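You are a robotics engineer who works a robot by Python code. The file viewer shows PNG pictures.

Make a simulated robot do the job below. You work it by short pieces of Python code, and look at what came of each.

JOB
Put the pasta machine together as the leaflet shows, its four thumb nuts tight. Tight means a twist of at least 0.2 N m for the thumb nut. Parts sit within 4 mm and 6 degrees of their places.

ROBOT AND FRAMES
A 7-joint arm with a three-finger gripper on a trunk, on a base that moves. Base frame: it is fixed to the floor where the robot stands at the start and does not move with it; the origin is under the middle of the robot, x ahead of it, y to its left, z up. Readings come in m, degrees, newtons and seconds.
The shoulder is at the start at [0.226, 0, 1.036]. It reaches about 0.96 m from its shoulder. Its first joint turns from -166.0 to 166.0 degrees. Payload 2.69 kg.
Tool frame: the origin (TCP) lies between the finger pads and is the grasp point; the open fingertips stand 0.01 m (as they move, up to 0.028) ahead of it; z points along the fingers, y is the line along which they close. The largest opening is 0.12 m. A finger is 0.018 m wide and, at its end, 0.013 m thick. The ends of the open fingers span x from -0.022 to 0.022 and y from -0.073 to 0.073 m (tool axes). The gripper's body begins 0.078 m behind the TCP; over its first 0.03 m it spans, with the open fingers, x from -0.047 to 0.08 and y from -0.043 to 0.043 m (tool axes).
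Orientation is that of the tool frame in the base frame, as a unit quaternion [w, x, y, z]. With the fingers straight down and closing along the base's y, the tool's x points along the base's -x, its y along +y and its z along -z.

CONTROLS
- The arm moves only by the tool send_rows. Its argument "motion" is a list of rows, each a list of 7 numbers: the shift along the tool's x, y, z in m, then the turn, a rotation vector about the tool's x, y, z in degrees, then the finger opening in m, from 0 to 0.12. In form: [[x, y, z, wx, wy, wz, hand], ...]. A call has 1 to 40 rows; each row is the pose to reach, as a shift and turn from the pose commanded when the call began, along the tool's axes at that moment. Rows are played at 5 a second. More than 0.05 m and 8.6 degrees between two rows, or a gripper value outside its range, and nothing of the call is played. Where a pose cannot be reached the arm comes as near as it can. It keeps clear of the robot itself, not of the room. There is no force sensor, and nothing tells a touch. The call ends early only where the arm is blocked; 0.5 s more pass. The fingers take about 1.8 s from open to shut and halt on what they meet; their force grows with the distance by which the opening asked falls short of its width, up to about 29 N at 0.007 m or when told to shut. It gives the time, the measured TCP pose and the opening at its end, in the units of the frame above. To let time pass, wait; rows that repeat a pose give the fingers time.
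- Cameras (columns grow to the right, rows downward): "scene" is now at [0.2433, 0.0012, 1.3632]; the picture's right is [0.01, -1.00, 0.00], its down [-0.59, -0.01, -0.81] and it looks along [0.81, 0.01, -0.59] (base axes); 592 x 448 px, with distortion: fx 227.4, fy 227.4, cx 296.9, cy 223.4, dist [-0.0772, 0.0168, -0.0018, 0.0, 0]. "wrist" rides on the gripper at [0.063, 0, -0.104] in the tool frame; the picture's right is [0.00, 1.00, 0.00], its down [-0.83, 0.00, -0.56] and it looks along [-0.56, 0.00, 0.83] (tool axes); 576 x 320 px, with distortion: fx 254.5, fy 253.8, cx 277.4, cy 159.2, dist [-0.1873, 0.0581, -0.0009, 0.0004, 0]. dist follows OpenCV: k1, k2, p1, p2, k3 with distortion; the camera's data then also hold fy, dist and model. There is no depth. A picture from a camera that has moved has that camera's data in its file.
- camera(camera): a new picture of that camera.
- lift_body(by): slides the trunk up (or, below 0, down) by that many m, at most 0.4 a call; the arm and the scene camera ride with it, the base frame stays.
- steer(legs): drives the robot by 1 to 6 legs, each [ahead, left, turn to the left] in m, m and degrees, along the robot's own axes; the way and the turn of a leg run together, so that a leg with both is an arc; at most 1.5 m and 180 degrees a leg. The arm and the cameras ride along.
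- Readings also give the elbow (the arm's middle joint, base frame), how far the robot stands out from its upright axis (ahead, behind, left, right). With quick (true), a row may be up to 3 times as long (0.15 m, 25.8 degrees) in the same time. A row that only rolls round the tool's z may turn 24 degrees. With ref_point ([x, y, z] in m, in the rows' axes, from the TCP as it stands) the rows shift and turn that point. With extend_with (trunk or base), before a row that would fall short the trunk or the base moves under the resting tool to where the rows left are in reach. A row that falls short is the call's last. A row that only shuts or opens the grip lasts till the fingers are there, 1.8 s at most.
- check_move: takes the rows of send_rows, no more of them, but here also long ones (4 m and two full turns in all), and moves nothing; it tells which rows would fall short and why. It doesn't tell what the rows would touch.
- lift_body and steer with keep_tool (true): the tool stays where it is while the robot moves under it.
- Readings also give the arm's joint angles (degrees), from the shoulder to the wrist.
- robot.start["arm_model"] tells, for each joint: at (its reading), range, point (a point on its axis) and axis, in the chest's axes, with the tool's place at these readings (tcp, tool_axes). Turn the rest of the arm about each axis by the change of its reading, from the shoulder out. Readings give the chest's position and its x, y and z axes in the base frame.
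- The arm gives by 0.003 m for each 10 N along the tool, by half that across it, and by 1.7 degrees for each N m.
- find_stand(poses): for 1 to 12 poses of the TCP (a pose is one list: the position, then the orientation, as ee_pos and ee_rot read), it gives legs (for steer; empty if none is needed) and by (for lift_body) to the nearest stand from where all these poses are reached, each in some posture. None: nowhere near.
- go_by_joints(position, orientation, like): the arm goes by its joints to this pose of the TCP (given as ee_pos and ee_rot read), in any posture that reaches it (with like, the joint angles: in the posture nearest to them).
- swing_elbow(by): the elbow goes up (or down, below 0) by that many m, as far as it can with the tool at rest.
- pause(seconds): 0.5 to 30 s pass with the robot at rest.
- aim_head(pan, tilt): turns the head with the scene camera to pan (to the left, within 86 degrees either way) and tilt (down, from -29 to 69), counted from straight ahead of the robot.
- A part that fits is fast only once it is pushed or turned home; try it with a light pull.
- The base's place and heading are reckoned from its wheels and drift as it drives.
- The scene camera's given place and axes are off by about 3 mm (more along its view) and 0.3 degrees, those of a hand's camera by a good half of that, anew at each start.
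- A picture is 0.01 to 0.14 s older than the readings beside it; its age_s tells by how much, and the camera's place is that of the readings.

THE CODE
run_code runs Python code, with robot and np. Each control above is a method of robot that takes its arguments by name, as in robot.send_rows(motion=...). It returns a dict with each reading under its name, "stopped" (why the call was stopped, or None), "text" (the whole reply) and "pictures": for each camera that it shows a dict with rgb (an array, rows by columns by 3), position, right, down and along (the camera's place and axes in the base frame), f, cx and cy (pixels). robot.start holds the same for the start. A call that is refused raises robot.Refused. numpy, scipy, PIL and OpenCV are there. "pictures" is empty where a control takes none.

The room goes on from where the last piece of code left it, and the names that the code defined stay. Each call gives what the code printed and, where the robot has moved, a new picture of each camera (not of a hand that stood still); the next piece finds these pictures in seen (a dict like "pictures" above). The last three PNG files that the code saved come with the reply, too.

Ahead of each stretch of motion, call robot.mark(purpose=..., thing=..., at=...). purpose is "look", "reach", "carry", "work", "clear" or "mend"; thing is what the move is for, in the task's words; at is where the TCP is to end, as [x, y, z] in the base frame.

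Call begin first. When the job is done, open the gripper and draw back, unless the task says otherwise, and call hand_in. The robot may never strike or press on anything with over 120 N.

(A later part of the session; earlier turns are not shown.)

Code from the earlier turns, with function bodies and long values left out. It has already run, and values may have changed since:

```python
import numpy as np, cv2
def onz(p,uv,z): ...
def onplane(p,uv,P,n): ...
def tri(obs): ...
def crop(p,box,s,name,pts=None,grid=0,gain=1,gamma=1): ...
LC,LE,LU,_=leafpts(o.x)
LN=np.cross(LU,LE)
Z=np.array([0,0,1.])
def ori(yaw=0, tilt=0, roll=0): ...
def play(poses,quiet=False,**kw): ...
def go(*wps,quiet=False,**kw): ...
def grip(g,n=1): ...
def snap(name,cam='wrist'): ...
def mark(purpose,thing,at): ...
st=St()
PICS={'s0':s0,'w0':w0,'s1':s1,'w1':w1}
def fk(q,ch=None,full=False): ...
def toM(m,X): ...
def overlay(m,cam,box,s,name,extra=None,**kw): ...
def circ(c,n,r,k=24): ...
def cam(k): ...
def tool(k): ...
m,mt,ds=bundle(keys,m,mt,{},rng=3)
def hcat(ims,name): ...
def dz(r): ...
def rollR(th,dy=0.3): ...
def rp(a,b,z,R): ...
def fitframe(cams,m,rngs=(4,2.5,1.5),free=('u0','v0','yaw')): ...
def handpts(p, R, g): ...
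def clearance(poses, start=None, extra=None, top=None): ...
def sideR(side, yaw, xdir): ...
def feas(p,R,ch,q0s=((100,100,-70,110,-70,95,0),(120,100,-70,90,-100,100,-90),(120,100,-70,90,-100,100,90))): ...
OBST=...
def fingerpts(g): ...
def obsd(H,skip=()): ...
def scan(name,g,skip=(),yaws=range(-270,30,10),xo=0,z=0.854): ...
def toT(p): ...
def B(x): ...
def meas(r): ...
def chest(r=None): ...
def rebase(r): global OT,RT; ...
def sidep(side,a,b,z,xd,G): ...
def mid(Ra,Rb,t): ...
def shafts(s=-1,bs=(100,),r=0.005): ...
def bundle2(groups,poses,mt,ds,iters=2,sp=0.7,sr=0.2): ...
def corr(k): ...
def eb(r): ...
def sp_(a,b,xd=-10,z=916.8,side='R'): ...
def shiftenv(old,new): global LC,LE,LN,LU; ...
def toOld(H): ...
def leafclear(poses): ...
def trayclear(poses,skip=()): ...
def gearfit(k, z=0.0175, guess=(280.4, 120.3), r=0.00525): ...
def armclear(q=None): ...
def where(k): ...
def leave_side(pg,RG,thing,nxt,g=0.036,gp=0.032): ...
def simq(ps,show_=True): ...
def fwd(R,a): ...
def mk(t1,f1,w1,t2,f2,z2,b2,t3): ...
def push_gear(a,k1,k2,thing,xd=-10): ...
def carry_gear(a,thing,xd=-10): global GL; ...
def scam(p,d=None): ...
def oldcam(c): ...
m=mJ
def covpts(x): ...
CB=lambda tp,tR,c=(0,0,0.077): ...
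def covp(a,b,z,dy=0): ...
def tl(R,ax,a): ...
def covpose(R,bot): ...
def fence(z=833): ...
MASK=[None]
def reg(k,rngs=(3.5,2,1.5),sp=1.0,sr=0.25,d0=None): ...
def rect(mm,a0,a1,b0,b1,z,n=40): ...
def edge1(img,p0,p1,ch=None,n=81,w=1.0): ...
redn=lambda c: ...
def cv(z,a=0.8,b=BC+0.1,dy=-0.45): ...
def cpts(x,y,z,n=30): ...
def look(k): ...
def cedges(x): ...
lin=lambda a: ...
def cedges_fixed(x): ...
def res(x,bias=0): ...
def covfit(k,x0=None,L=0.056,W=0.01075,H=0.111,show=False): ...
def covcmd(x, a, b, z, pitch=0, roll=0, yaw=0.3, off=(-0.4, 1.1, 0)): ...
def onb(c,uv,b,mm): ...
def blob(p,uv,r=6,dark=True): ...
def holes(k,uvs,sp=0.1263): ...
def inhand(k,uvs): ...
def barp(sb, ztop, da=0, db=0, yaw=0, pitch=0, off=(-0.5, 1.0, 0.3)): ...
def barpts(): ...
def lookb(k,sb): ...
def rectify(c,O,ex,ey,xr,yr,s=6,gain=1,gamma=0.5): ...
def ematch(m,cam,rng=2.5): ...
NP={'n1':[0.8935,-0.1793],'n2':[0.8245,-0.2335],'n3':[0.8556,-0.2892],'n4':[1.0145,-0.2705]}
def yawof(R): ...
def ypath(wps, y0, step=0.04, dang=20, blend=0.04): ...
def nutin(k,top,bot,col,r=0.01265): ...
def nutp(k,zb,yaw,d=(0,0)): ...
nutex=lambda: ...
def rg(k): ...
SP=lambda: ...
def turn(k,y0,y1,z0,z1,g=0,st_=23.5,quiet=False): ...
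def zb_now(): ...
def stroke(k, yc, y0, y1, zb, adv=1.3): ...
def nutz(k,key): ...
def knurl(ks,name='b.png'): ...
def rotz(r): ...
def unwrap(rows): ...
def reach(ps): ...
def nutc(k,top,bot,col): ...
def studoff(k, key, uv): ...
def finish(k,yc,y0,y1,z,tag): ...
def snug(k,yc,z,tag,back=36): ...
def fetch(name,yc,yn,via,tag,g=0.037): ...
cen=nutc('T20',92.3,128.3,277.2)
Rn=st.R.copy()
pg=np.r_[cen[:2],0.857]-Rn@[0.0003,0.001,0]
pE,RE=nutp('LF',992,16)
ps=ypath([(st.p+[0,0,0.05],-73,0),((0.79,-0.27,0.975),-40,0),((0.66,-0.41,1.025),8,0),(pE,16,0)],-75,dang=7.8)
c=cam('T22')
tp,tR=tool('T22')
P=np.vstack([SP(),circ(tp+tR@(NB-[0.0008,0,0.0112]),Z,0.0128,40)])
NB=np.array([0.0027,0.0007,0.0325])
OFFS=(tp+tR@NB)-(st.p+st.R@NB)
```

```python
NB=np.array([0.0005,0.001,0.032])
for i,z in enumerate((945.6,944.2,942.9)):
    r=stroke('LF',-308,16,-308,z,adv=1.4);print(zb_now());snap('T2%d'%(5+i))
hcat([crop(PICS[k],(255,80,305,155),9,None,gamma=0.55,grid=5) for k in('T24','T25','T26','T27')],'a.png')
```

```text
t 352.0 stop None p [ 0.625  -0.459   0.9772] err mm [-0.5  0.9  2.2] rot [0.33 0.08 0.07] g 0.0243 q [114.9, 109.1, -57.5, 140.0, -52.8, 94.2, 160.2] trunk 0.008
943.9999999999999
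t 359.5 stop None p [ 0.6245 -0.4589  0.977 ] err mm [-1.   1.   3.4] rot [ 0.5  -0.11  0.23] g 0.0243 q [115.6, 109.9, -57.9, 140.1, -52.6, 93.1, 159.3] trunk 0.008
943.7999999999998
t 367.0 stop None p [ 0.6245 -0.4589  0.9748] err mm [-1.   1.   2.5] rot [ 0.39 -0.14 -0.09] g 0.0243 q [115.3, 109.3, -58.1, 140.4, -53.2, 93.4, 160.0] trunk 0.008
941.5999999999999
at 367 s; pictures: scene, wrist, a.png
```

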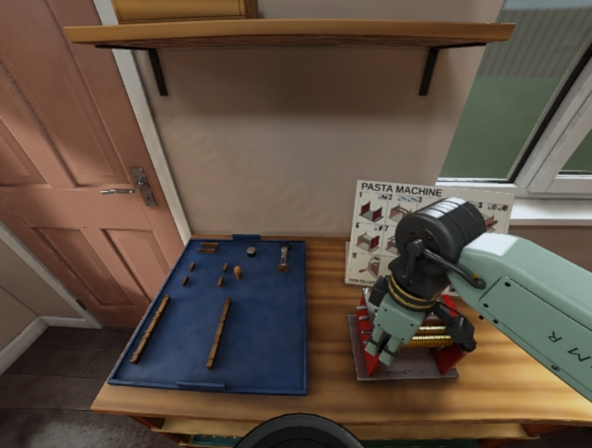

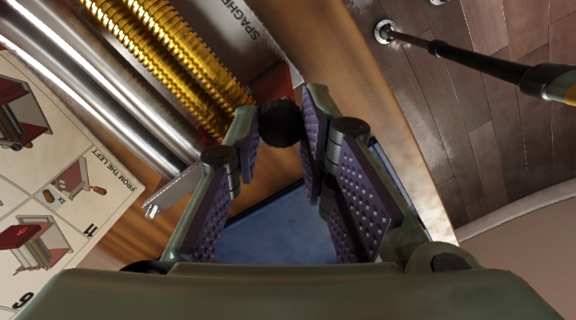

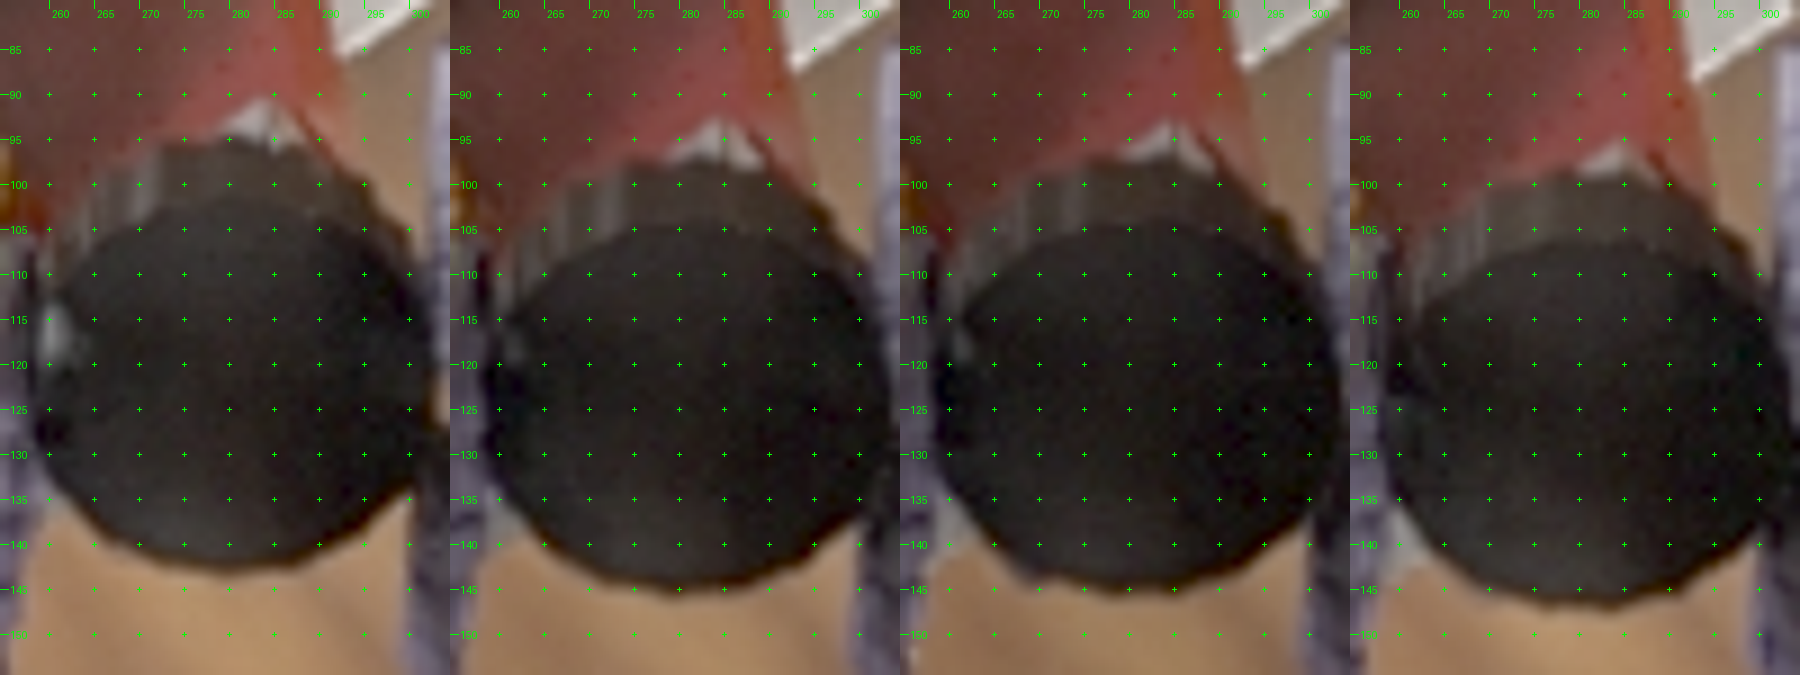

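```python
def finish(k,yc,y0,y1,z,tag):
    r=stroke(k,yc,y0,y1+18,z,adv=0.6);snap(tag+'0');o=[(round(rotz(r),2),r['gripper_width'])]
    for i in range(2):
        r=play([(*nutp(k,z-0.6,y1+18-9*i-3*j),0) for j in(1,2,3)],quiet=True);snap(tag+str(i+1));o.append((round(rotz(r),2),r['gripper_width']))
    print(o,zb_now());knurl([tag+c_ for c_ in'012'])
finish('LF',-308,16,-308,941.8,'Z')
```

```text
t 374.5 stop None p [ 0.6229 -0.4615  0.9734] err mm [-2.5 -1.9  1.4] rot [-0.2   0.17  0.59] g 0.0243 q [115.6, 109.8, -58.1, 140.5, -53.2, 93.2, 141.2] trunk 0.008
[(np.float64(0.59), 0.0243), (np.float64(0.35), 0.0241), (np.float64(0.39), 0.0241)] 941.9999999999999
at 376 s; pictures: scene, wrist, b.png
```

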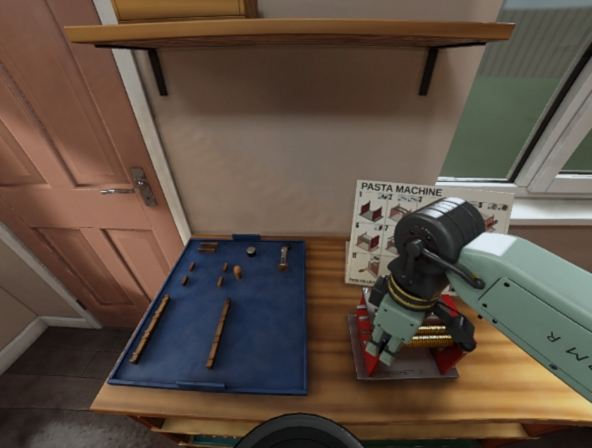

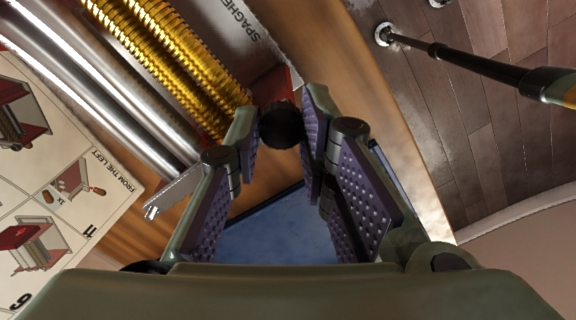

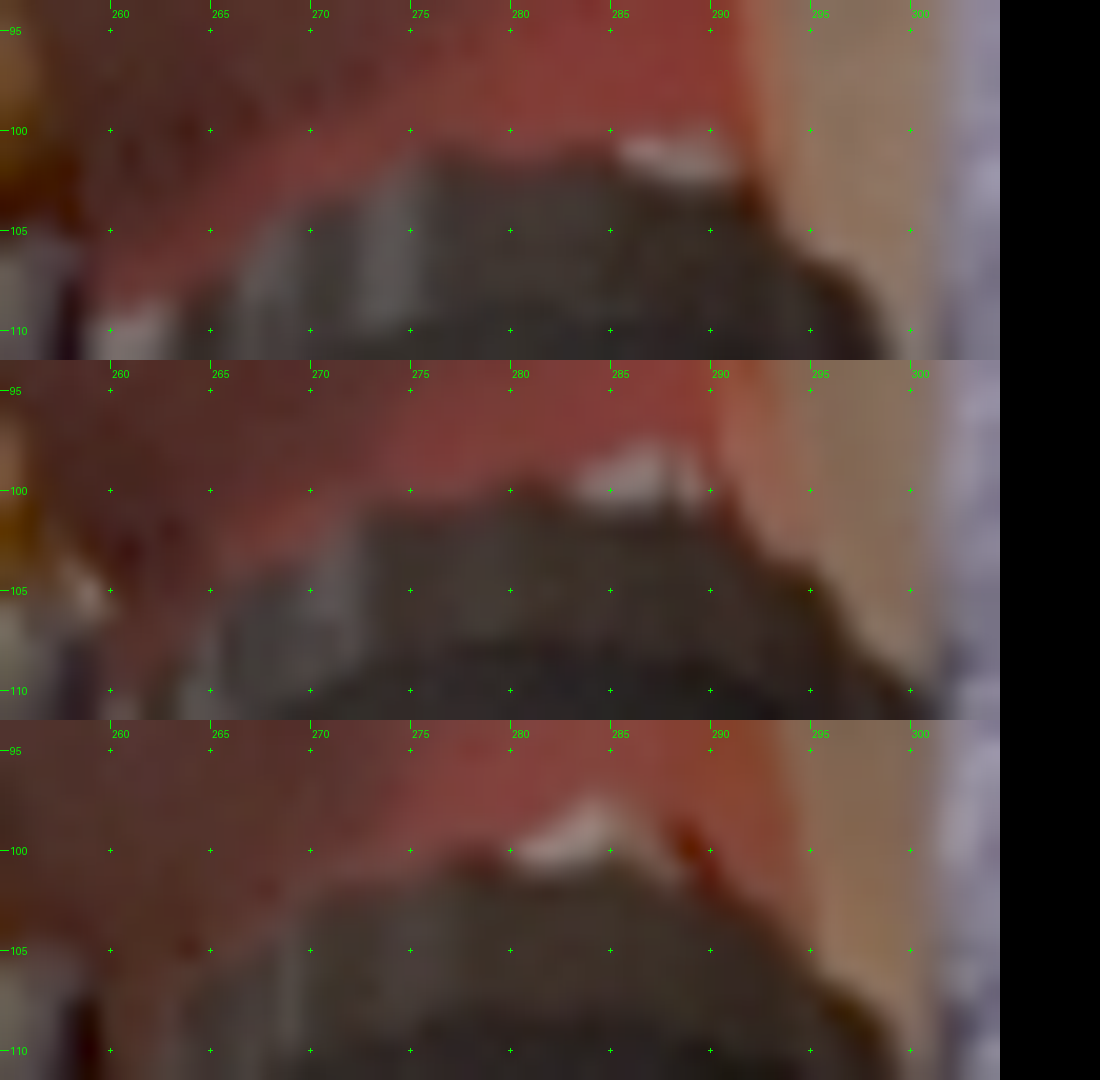

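```python
ye=snug('LF',-308,941.4,'Za')
```

```text
t 378.9 stop None p [ 0.624  -0.4588  0.9751] err mm [-1.4  0.5  2.9] rot [0.1  0.06 0.67] g 0.0241 q [111.9, 104.4, -56.8, 140.4, -54.8, 98.5, 129.9] trunk 0.008
[(np.float64(0.67), 0.0241), (np.float64(1.49), 0.0241), (np.float64(1.4), 0.0245)] 940.1999999999999
at 381 s; pictures: scene, wrist, b.png
```

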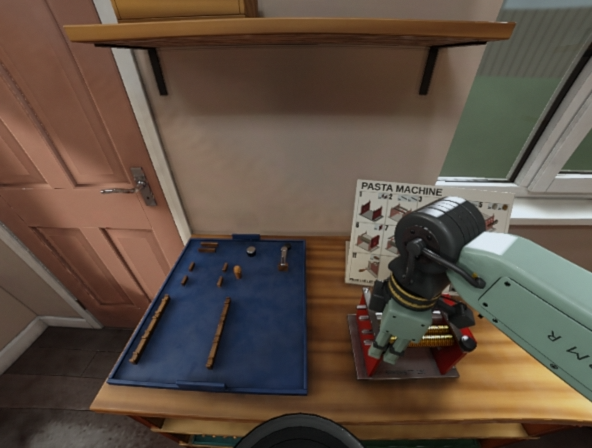

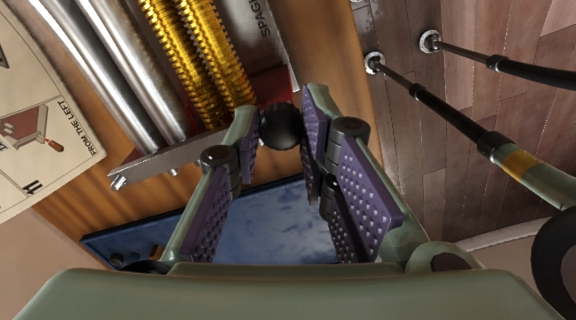

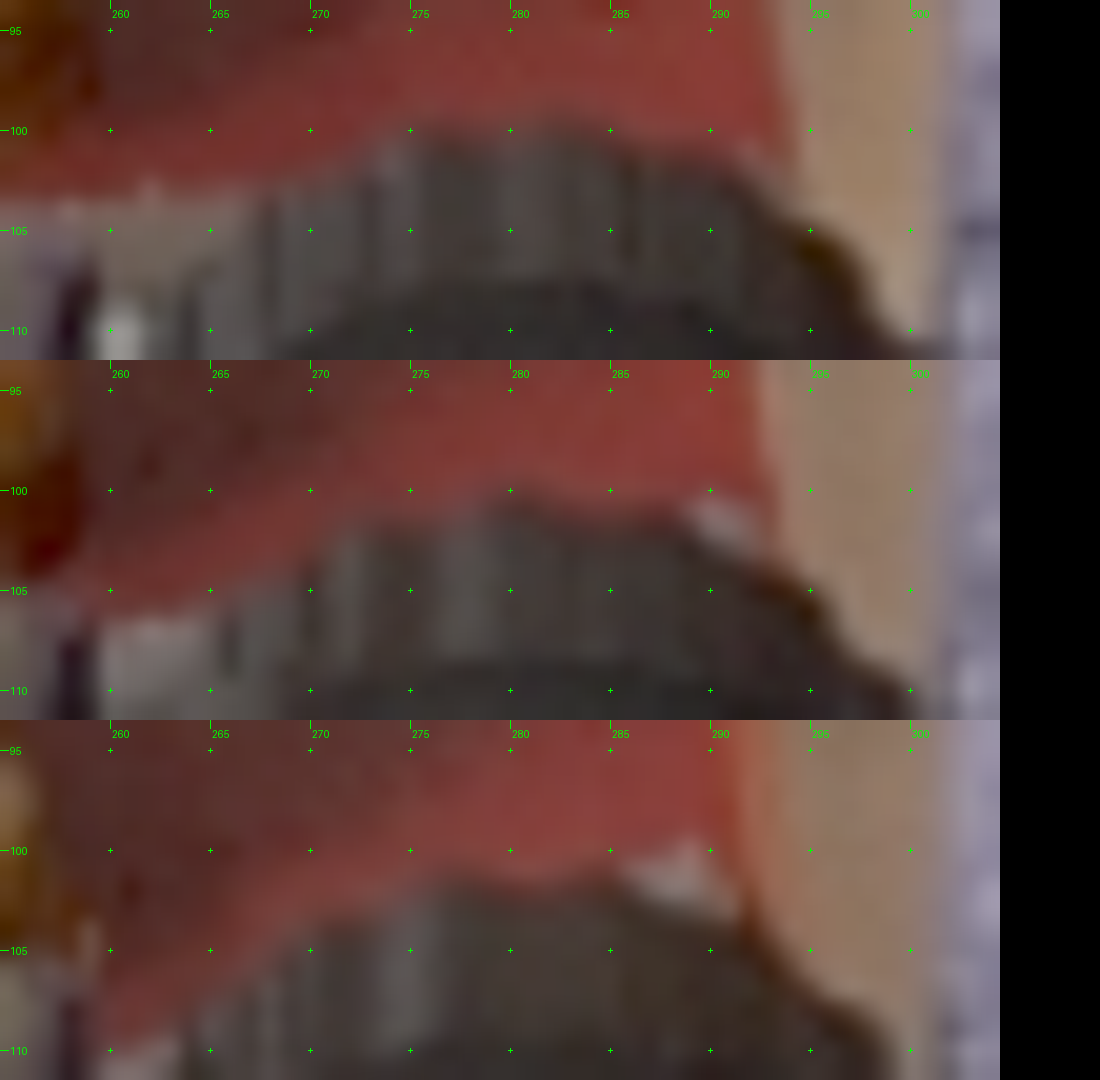

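```python
for k in('K0','K1','K2','T0','T1','T10','T11','T20','T21','R0','R1','R5','R6'):
    e=(PICS[k]['tcp']-PICS[k]['cmd'][0]);ds[k]=np.array([0,0,e[2]*1e3-1.4,0,0,0])
crop(PICS['T10'],(350,25,550,125),7,'a.png',grid=10,gamma=0.6)
crop(PICS['T11'],(350,25,576,145),6,'b.png',grid=10,gamma=0.6)
crop(PICS['T20'],(255,170,365,265),10,'c.png',grid=10,gamma=0.6)
```

```text
at 381 s; pictures: a.png, b.png, c.png
```

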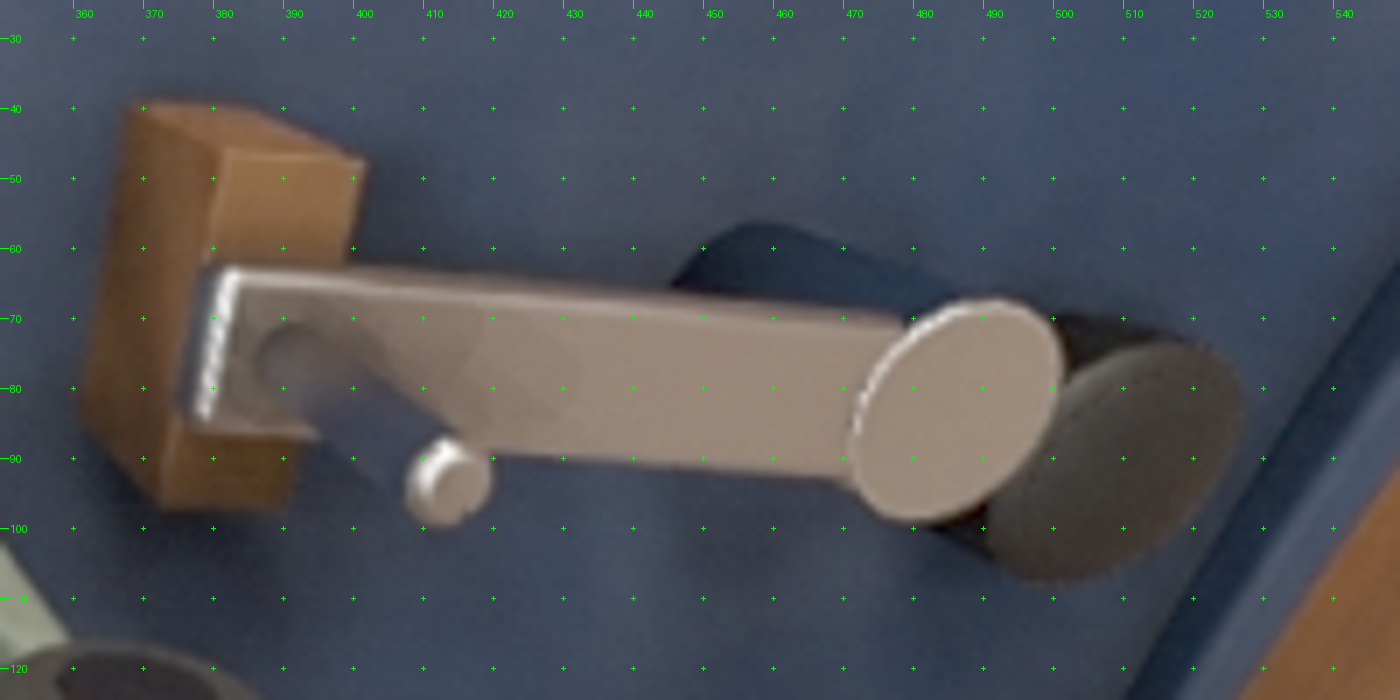

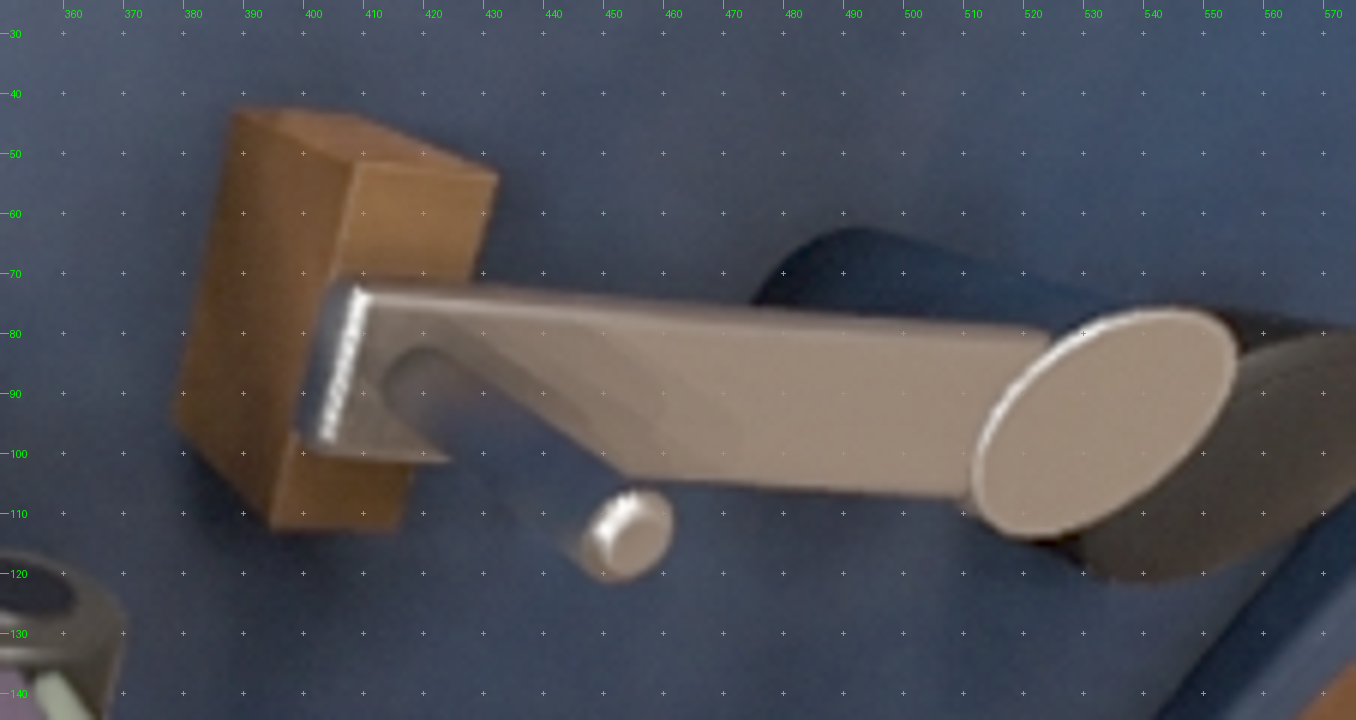

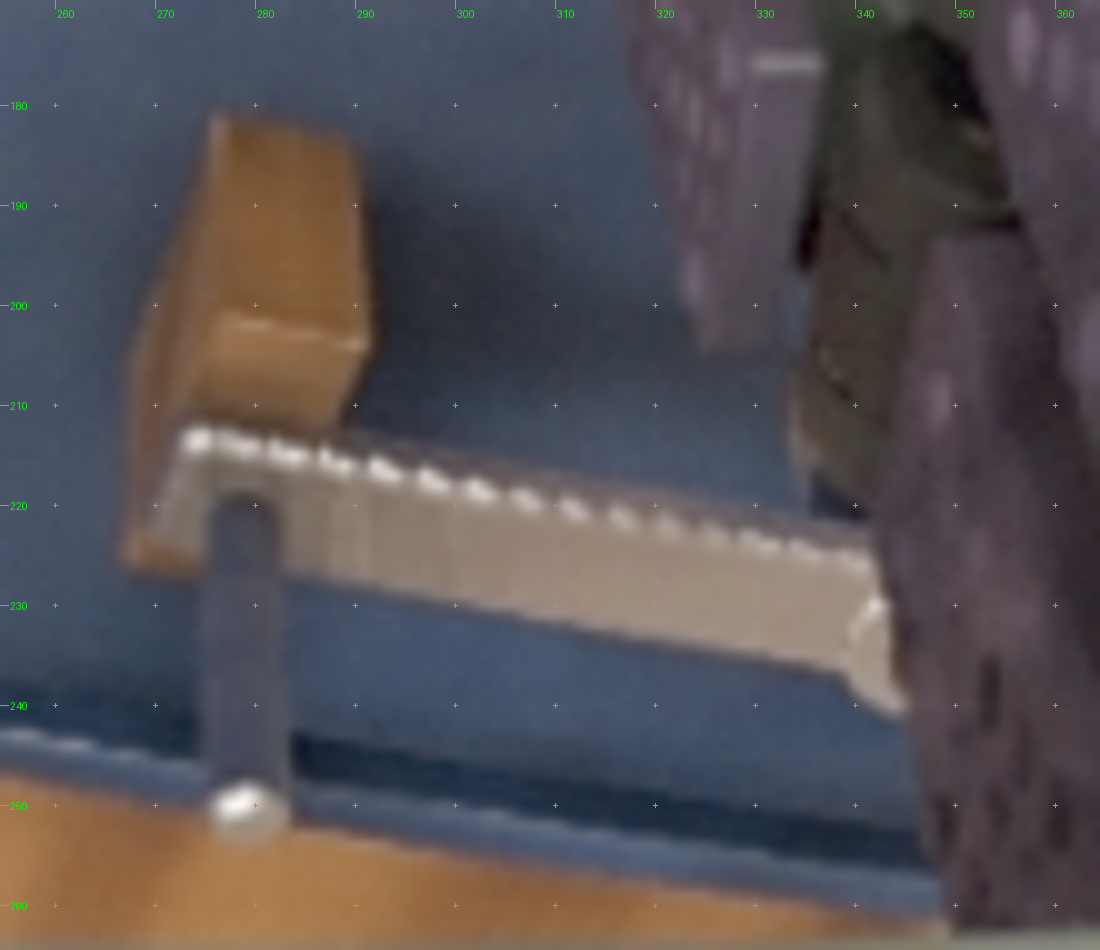

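```python
def T(o): X,e=tri([(cam(k),uv) for k,uv in o]);return X.round(4),e.round(1)
hub=T([('K0',(411.3,76.3)),('T10',(486.5,83)),('T11',(533.5,95))]);print('hub',hub)
pin=T([('K0',(369.8,80.5)),('T10',(414.3,94)),('T11',(455,114.3)),('T20',(279.5,251))]);print('pin',pin)
cor=T([('K0',(357.5,67.5)),('T10',(382.3,63.7)),('T11',(409.3,72.8)),('T20',(274.3,213.3))]);print('arm corner',cor)
n4=T([('K0',(427.7,81)),('T10',(508.7,90.5))]);print('n4',n4,onz(cam('K0'),(427.7,81),0.837),onz(cam('T10'),(508.7,90.5),0.837))
c=cam('T10');print('rim back',onz(c,(535,85),0.834),onz(c,(520,110),0.834))
print('hub r',np.linalg.norm(onz(c,(491.5,67.3),hub[0][2])-onz(c,(480,99),hub[0][2]))/2,'arm w',np.linalg.norm(onz(c,(430,66.5),cor[0][2])-onz(c,(426,89.5),cor[0][2])))
print('hub foot',onplane(c,(458,56.3),hub[0]+[0,0.009,0],np.array([0,1.,0])),'arm underside',onplane(cam('T20'),(300,214.2),cor[0],np.array([0,1.,0])),onplane(cam('T20'),(300,218),cor[0],np.array([0,1.,0])))
print('pin d',np.linalg.norm(onz(c,(416,86.8),pin[0][2])-onz(c,(412,100),pin[0][2])))
```

```text
hub (array([ 0.9784, -0.2619,  0.8577]), array([0.2, 1.1, 1.1]))
pin (array([ 0.9167, -0.2618,  0.8856]), array([0.4, 0.8, 1.3, 0.6]))
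arm corner (array([ 0.9108, -0.2553,  0.8565]), array([0.1, 0.5, 0.5, 0. ]))
n4 (array([ 1.0123, -0.2705,  0.8412]), array([0.1, 0.2])) [ 1.015  -0.2718  0.837 ] [ 1.0167 -0.2716  0.837 ]
rim back [ 1.0376 -0.2681  0.834 ] [ 1.0376 -0.2869  0.834 ]
hub r 0.0095601631977971 arm w 0.013358139470968224
hub foot [ 0.9754 -0.2529  0.8277] arm underside [ 0.9316 -0.2553  0.8523] [ 0.9313 -0.2553  0.8564]
pin d 0.006305571542901872
at 381 s; pictures: none, as the robot has not moved
```

```python
def armleaf(ps):
    Q=simq(ps,False);best=1
    for q in Q:
        pts=fk(q,None,True)[2];L=np.vstack([pts[3]+(pts[5]-pts[3])*t for t in np.linspace(0,1,21)]+[pts[1]+(pts[3]-pts[1])*t for t in np.linspace(0,1,11)])
        D=L-LC;a=D@LE;b=D@LU;n=D@LN
        d=np.sqrt(np.maximum(np.maximum(-a,a-0.42),0)**2+np.maximum(b-0.305,0)**2+n**2).min();best=min(best,d)
    print('arm axis to leaflet %.0f mm'%(best*1e3));return best*1e3
print(LC,LC+0.42*LE,LC+0.305*LU,LC+0.42*LE+0.305*LU)
O=lambda u,v:tuple(toOld(np.array([[u,v,0.]]))[0][:2])
OBST['n4']=('c',O(1.0155,-0.2717),0.0127,0.824,0.841)
ub=O(1.036,-0.27)[0];OBST['rimB']=('b',(ub,ub+0.011),(-0.3,0.13),0.82,0.8355)
h_=O(0.9784,-0.2619);p_=O(0.9167,-0.2618)
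OBST['hub']=('c',h_,0.0096,0.824,0.858);OBST['pin']=('c',p_,0.0035,0.85,0.886);OBST['crank']=('b',(p_[0]-0.007,h_[0]),(h_[1]-0.007,h_[1]+0.007),0.85,0.857)
NP['n4']=[1.0155,-0.2717];n=np.r_[NP['n4'],0]
for y in(-192,-195,-198,-201): print(y,[round(obsd(toOld(n+[0,0,0.857]+fingerpts(g)@ori(y).T),('n4',))[0]*1e3,1) for g in(0.033,0.025)])
yc=ye;yn=-197;p0=st.p.copy()
ps=ypath([(p0+[0,0,0.042],yc+3,0.038,0.025),((0.70,-0.38,1.02),yc+30,0.036),((0.88,-0.28,0.99),yn-25,0.034),(n+[-0.01,0,0.935],yn-2,0.033),(n+[0,0,0.885],yn,0.033,0.025)],yc,dang=8,blend=0.03)
ok=clearance(ps[3:],start=ps[2],top=957)>10 and leafclear(ps)>20 and trayclear(ps)>8 and reach(ps) and armleaf(ps)>80
if ok:
    mark('clear','thumb nut',p0+[0,0,0.04]);play([(p0,st.R,0.036)],quiet=True)
    mark('reach','thumb nut',n+[0,0,0.857]);play(ps);snap('T30');crop(PICS['T30'],(190,30,380,260),5,'a.png',grid=10,gamma=0.6)
```

```text
[ 0.8668 -0.4455  0.8252] [ 0.798  -0.8598  0.8252] [ 1.0295 -0.4725  1.0818] [ 0.9607 -0.8868  1.0818]
-192 [np.float64(2.3), np.float64(1.5)]
-195 [np.float64(3.4), np.float64(2.3)]
-198 [np.float64(3.3), np.float64(3.3)]
-201 [np.float64(2.0), np.float64(3.4)]
clearance to plates/studs 30.3 mm at row 0
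leaflet clearance 116 mm
tray clearance 12.6 mm hub
17 every row is in reach
arm axis to leaflet 167 mm
t 385.1 stop None p [ 1.0145 -0.2696  0.8891] err mm [-1.   2.1  4.1] rot [ 0.11 -0.04  0.33] g 0.0335 q [36.0, 100.5, -88.3, 78.5, -80.0, 93.6, 59.9] trunk 0.008
at 385 s; pictures: scene, wrist, a.png
```

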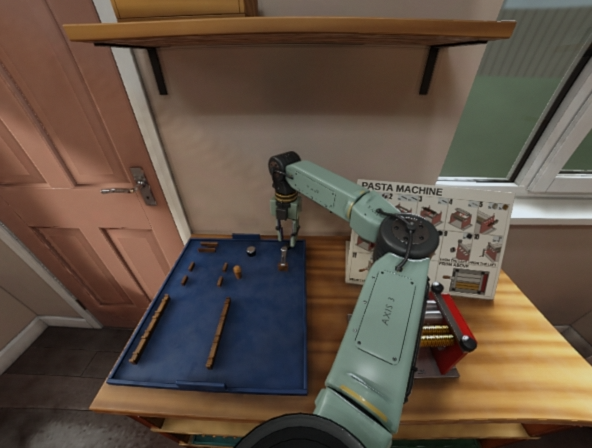

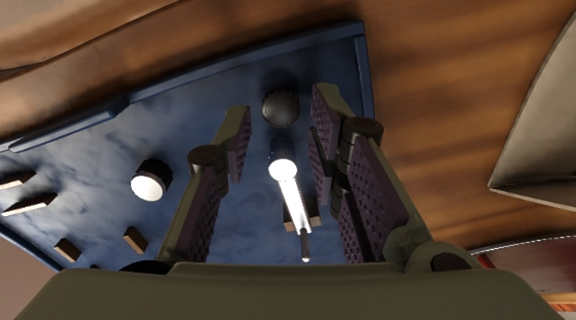

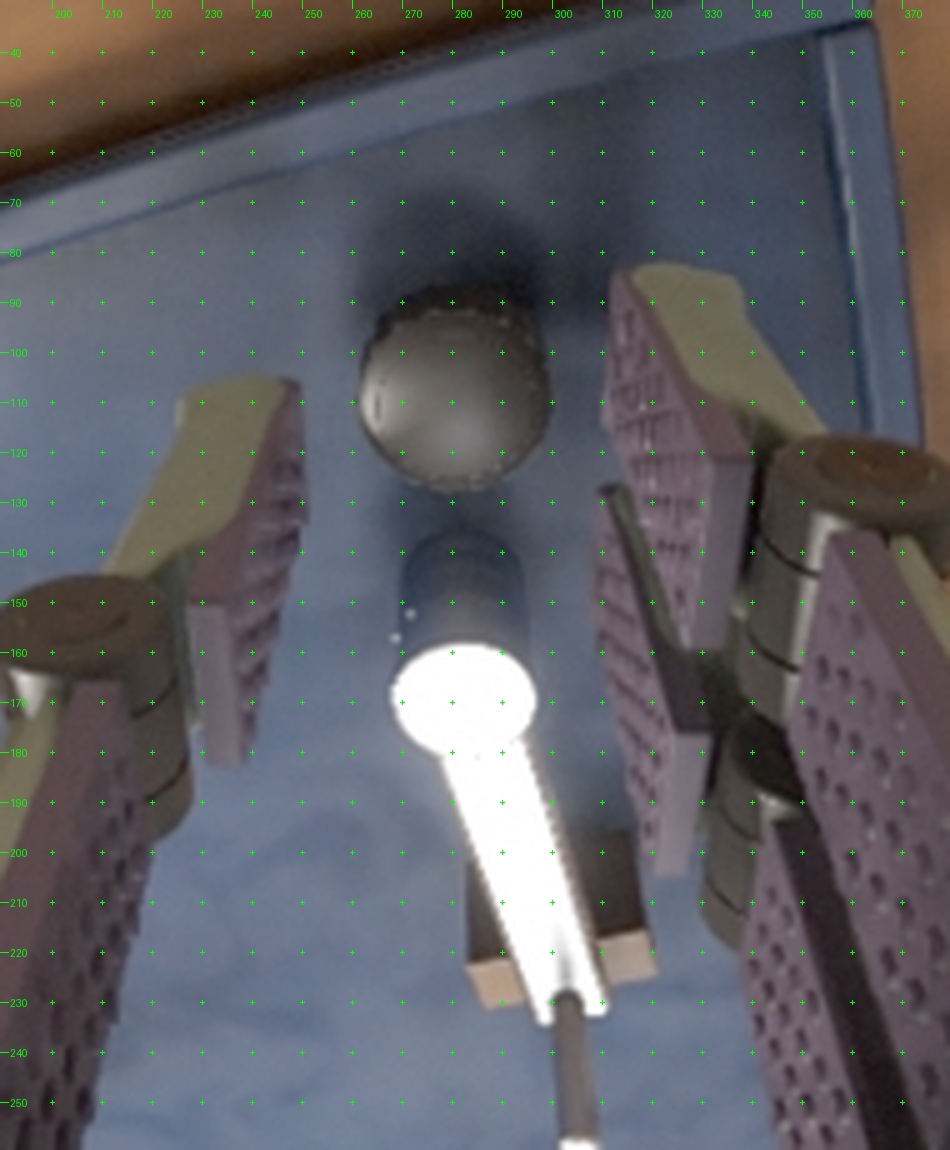

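```python
cen=nutc('T30',91.5,127.8,280.7);print(cen,onz(cam('T30'),(280,55),0.833),onz(cam('T30'),(230,69.5),0.833),onz(cam('T30'),(282.3,169.3),0.855))
Rn=st.R.copy();pg=np.r_[cen[:2],0.8565]-Rn@[0.0,0.001,0]
go((pg,Rn,0.033,0.012));r=grip(0);snap('T31');OBST.pop('n4')
OFFS=np.array([0.0,0.8,1.0])*1e-3
pE,RE=nutp('LR',997,14)
ps=ypath([(st.p+[0,0,0.07],-195,0,0.03),((0.90,-0.33,1.0),-105,0),((0.79,-0.425,1.03),-10,0),(pE,14,0)],-197,dang=20)
print([np.round(p-st.p,3).tolist() for p,R,g in ps[:4]])
if clearance(ps,extra=nutex(),top=957)>10 and leafclear(ps)>20 and trayclear(ps[1:])>5 and reach(ps+[(*nutp('LR',941,y),0) for y in(14,-100,-200,-310)]):
    mark('carry','thumb nut',nutp('LR',948,14)[0]);play(ps,quick=True);snap('T32')
    hcat([crop(PICS[k],(255,70,305,155),10,None,gamma=0.55,grid=5) for k in('T12','T31','T32')],'a.png')
```

```text
[ 1.0121 -0.2721  0.8345] [ 1.0462 -0.2817  0.833 ] [ 1.047  -0.2498  0.833 ] [ 0.9803 -0.2635  0.855 ]
t 386.3 stop None p [ 1.0108 -0.2689  0.8601] err mm [-1.7  2.2  3.6] rot [ 0.07 -0.15  0.1 ] g 0.0335 q [36.6, 98.5, -90.0, 80.4, -81.6, 91.3, 60.9] trunk 0.008
t 387.3 stop None p [ 1.0107 -0.269   0.8601] err mm [-1.7  2.1  3.6] rot [ 0.07 -0.15  0.1 ] g 0.0243 q [36.6, 98.5, -90.0, 80.4, -81.6, 91.3, 60.9] trunk 0.008
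[[0.0, 0.0, 0.018], [-0.001, -0.0, 0.047], [-0.011, -0.006, 0.074], [-0.033, -0.017, 0.091]]
clearance to plates/studs 39.0 mm at row 13
leaflet clearance 107 mm
tray clearance 18.1 mm hub
18 every row is in reach
t 390.5 stop None p [ 0.7486 -0.4609  1.0304] err mm [-2.  -0.   2.4] rot [ 0.1  -0.24  0.48] g 0.0243 q [88.1, 106.8, -60.7, 117.9, -60.4, 106.0, -155.6] trunk 0.008
at 390 s; pictures: scene, wrist, a.png
```

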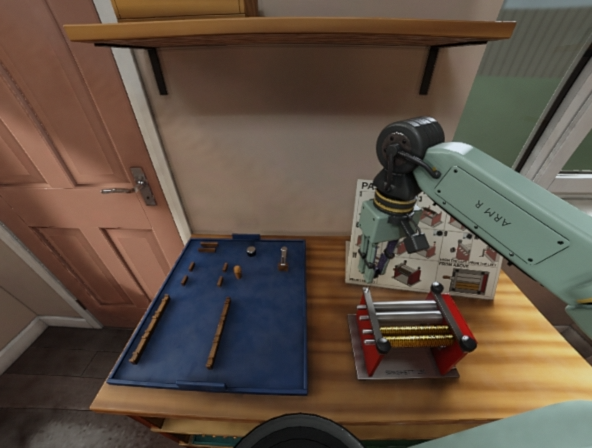

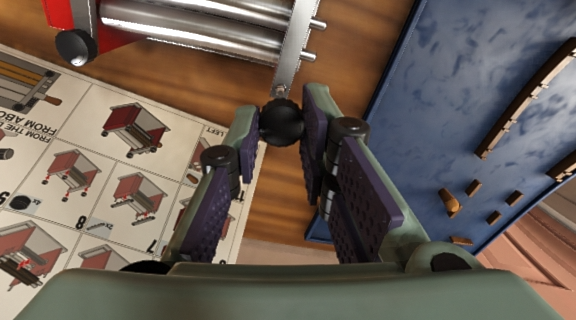

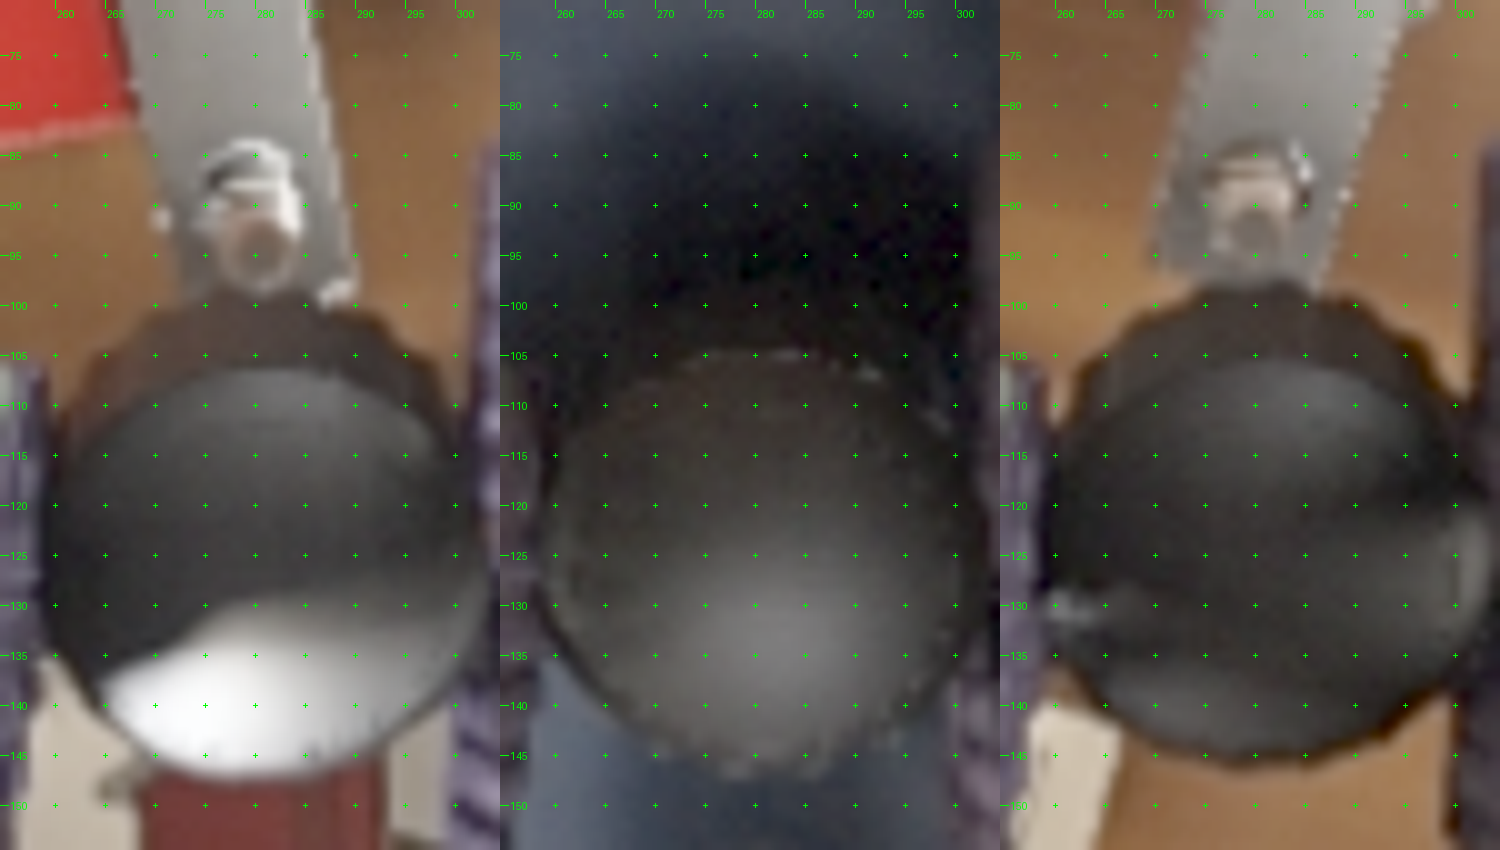

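```python
OFFS=studoff('T32','LR',(279.8,92.8))
NB=np.array([0.0009,0.001,0.032])
r=go((*nutp('LR',957,14),0,0.02),(*nutp('LR',944.5,14),0,0.004),blend=0.002);print(zb_now());snap('T33')
if zb_now()<949.5:
    mark('work','thumb nut',nutp('LR',941,14)[0])
    r=turn('LR',14,-310,944.5,944.6);print(zb_now())
snap('T34');hcat([crop(PICS[k],(255,70,305,155),10,None,gamma=0.55,grid=5) for k in('T32','T33','T34')],'a.png')
```

```text
offset mm [-0.49  0.76  0.  ]
t 392.0 stop None p [ 0.7503 -0.46    0.9794] err mm [-1.2  0.7  3.9] rot [0.12 0.1  0.01] g 0.0243 q [88.6, 103.3, -65.9, 122.5, -65.2, 102.3, -154.6] trunk 0.008
946.1999999999999
t 395.3 stop None p [ 0.7513 -0.4595  0.9782] err mm [-0.4  0.5  2.6] rot [-0.05  0.22  0.03] g 0.0243 q [91.8, 110.8, -69.6, 122.7, -61.4, 94.9, 165.9] trunk 0.008
944.9999999999999
at 395 s; pictures: scene, wrist, a.png
```

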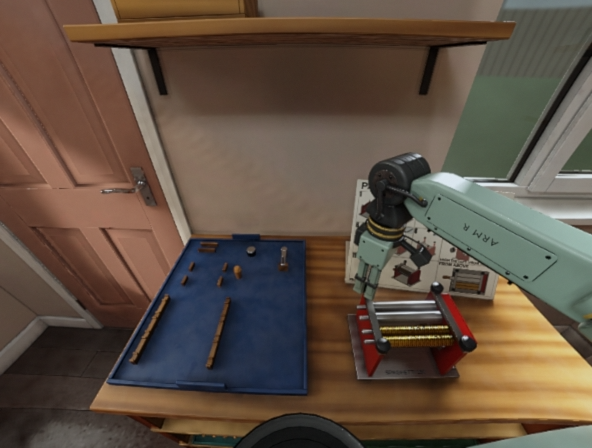

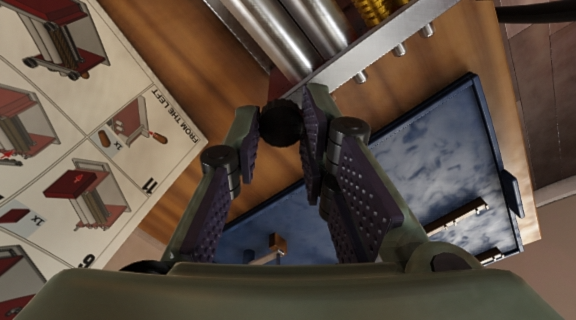

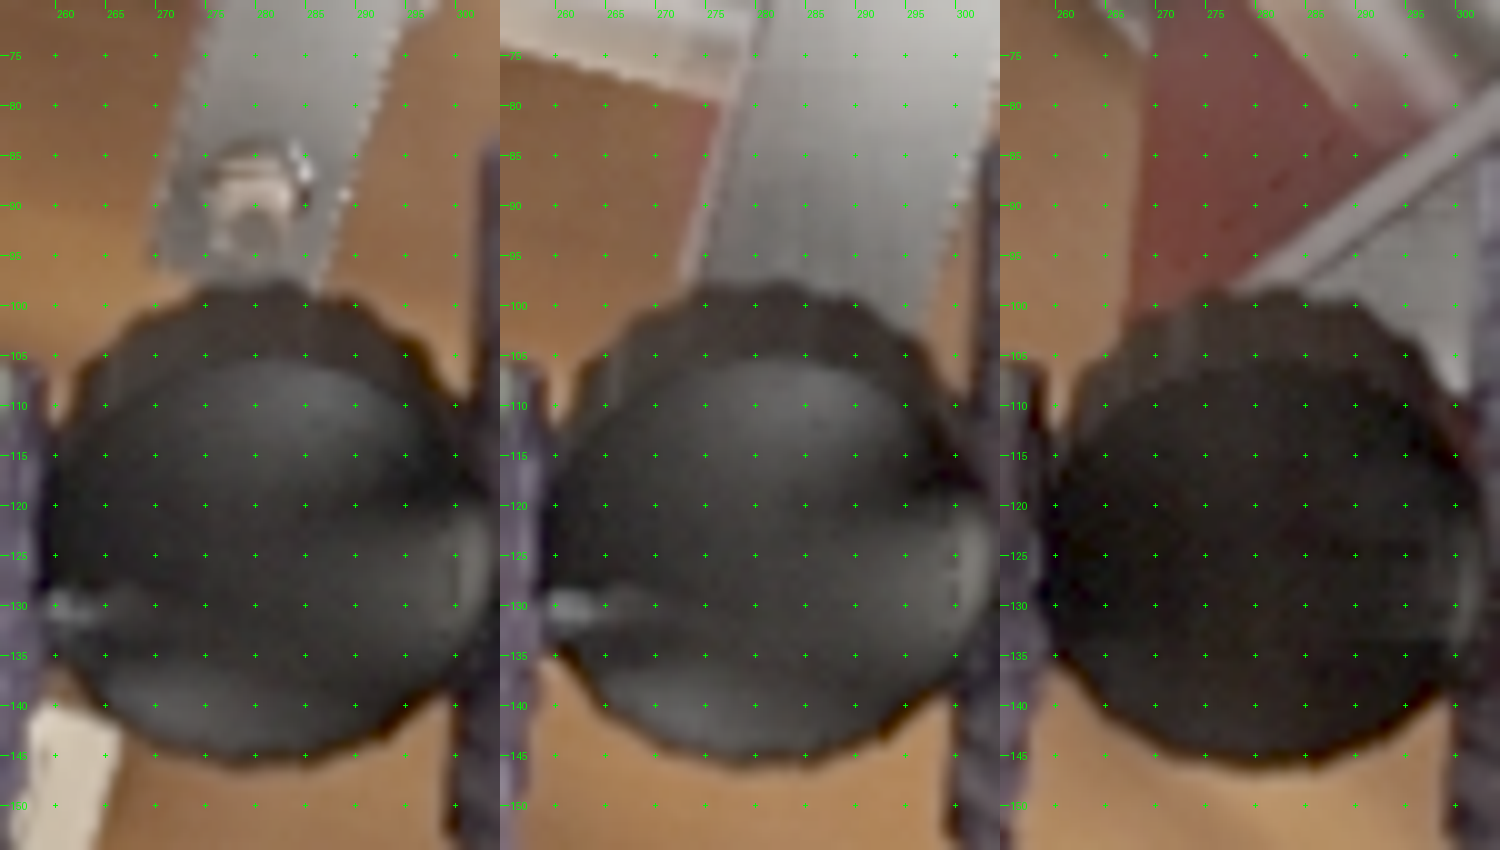

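```python
NB=np.array([0.0005,0.001,0.032])
for i,z in enumerate((945.3,944.0,942.7)):
    r=stroke('LR',-310,14,-310,z,adv=1.4);print(zb_now())
snap('T37')
r=stroke('LR',-310,14,-300,941.7,adv=0.6);print(zb_now());snap('T38')
ye=snug('LR',-300,941.4,'Zb',back=30)
```

```text
t 403.2 stop None p [ 0.7517 -0.4591  0.9778] err mm [0.2 1.2 2.9] rot [0.2  0.16 0.35] g 0.0243 q [92.5, 112.4, -70.5, 122.8, -60.6, 93.0, 164.8] trunk 0.008
944.5999999999999
t 410.8 stop None p [ 0.7497 -0.4595  0.9773] err mm [-1.8  0.7  3.7] rot [ 0.16 -0.2  -0.13] g 0.0242 q [92.5, 111.8, -70.3, 123.1, -61.1, 93.3, 165.5] trunk 0.008
944.0999999999998
t 418.3 stop None p [ 0.751  -0.4594  0.9757] err mm [-0.5  0.9  3.4] rot [0.22 0.05 0.19] g 0.0245 q [92.2, 111.2, -70.2, 122.9, -61.3, 93.9, 165.4] trunk 0.008
942.4999999999999
t 425.8 stop None p [ 0.7499 -0.4608  0.9747] err mm [-1.7 -0.7  2.6] rot [0.   0.   0.29] g 0.0242 q [92.7, 112.5, -71.0, 123.2, -60.9, 92.5, 154.7] trunk 0.008
941.4999999999999
t 428.3 stop None p [ 0.7498 -0.4604  0.975 ] err mm [-1.6 -0.8  2.6] rot [0.1  0.06 0.55] g 0.0242 q [90.8, 107.3, -68.6, 123.3, -63.6, 97.2, 130.1] trunk 0.008
[(np.float64(0.55), 0.0242), (np.float64(0.95), 0.0242), (np.float64(0.85), 0.0248)] 941.6999999999998
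at 430 s; pictures: scene, wrist, b.png
```

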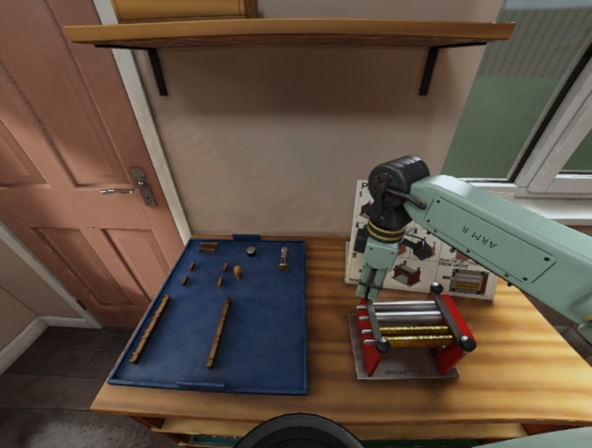

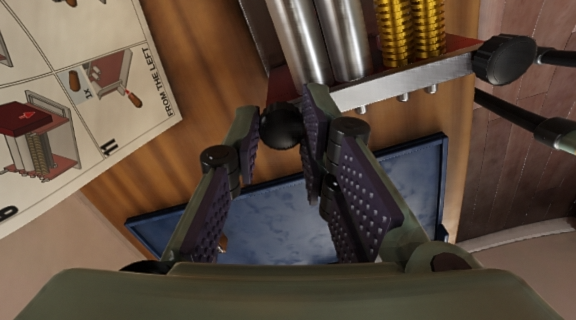

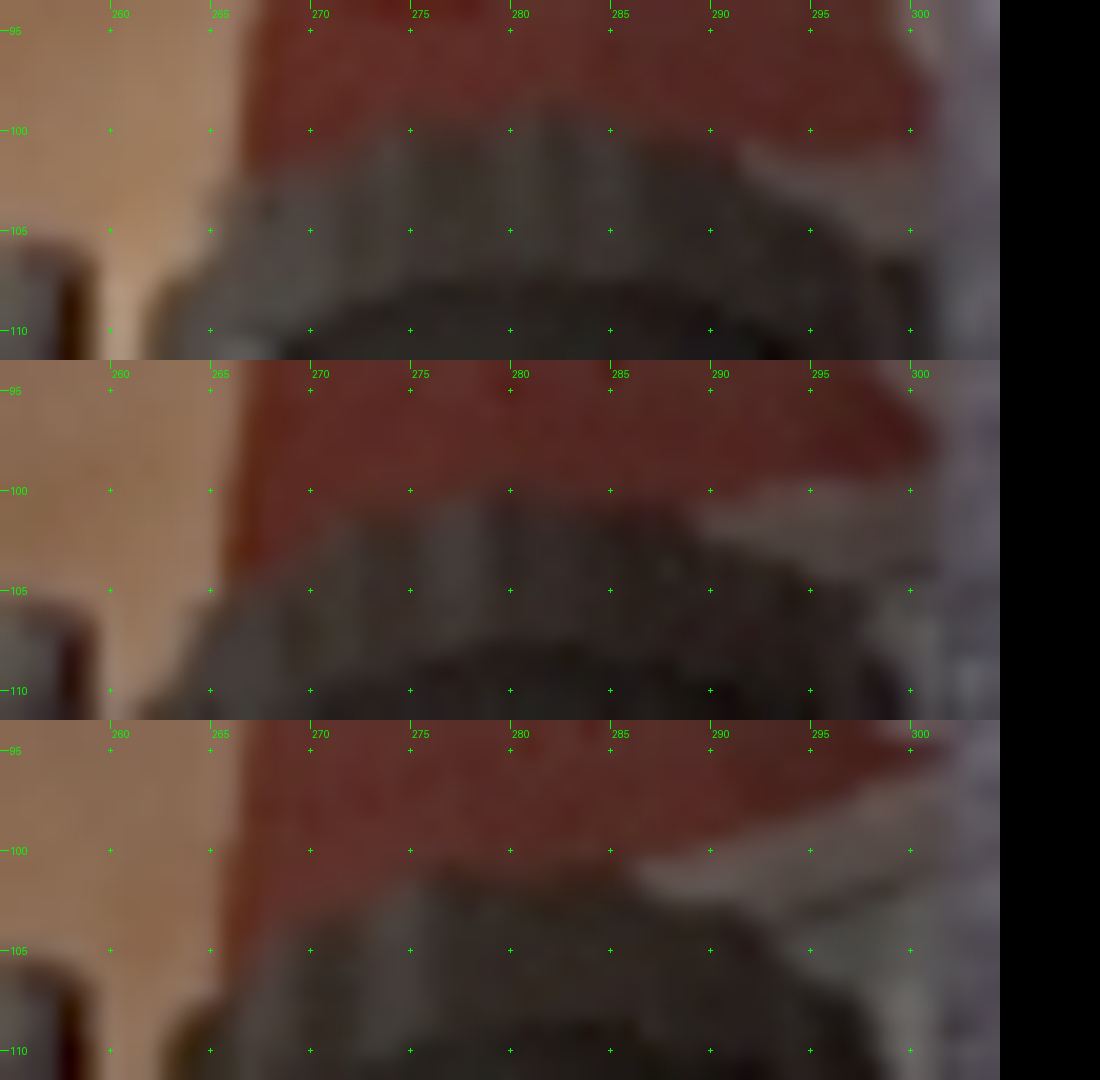

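```python
e=(PICS['T30']['tcp']-PICS['T30']['cmd'][0]);ds['T30']=np.array([0,0,e[2]*1e3-1.4,0,0,0])
hcat([crop(PICS['T20'],(385,75,455,140),8,None,grid=10,gamma=0.55),crop(PICS['T1'],(455,178,525,243),8,None,grid=10,gamma=0.55),crop(PICS['T30'],(120,148,190,213),8,None,grid=10,gamma=0.55)],'a.png')
hcat([crop(PICS['T20'],(260,0,330,75),7,None,grid=10,gamma=0.7),crop(PICS['T1'],(455,70,560,145),7,None,grid=10,gamma=0.7),crop(PICS['R5'],(215,190,280,265),7,None,grid=10,gamma=0.7)],'b.png')
hcat([crop(PICS['L0'],(175,60,395,200),5,None,gamma=0.7).rotate(180),crop(PICS['Zb2'],(70,30,190,170),5,None,gamma=0.7).rotate(-110)],'c.png')
```

```text
at 430 s; pictures: a.png, b.png, c.png
```

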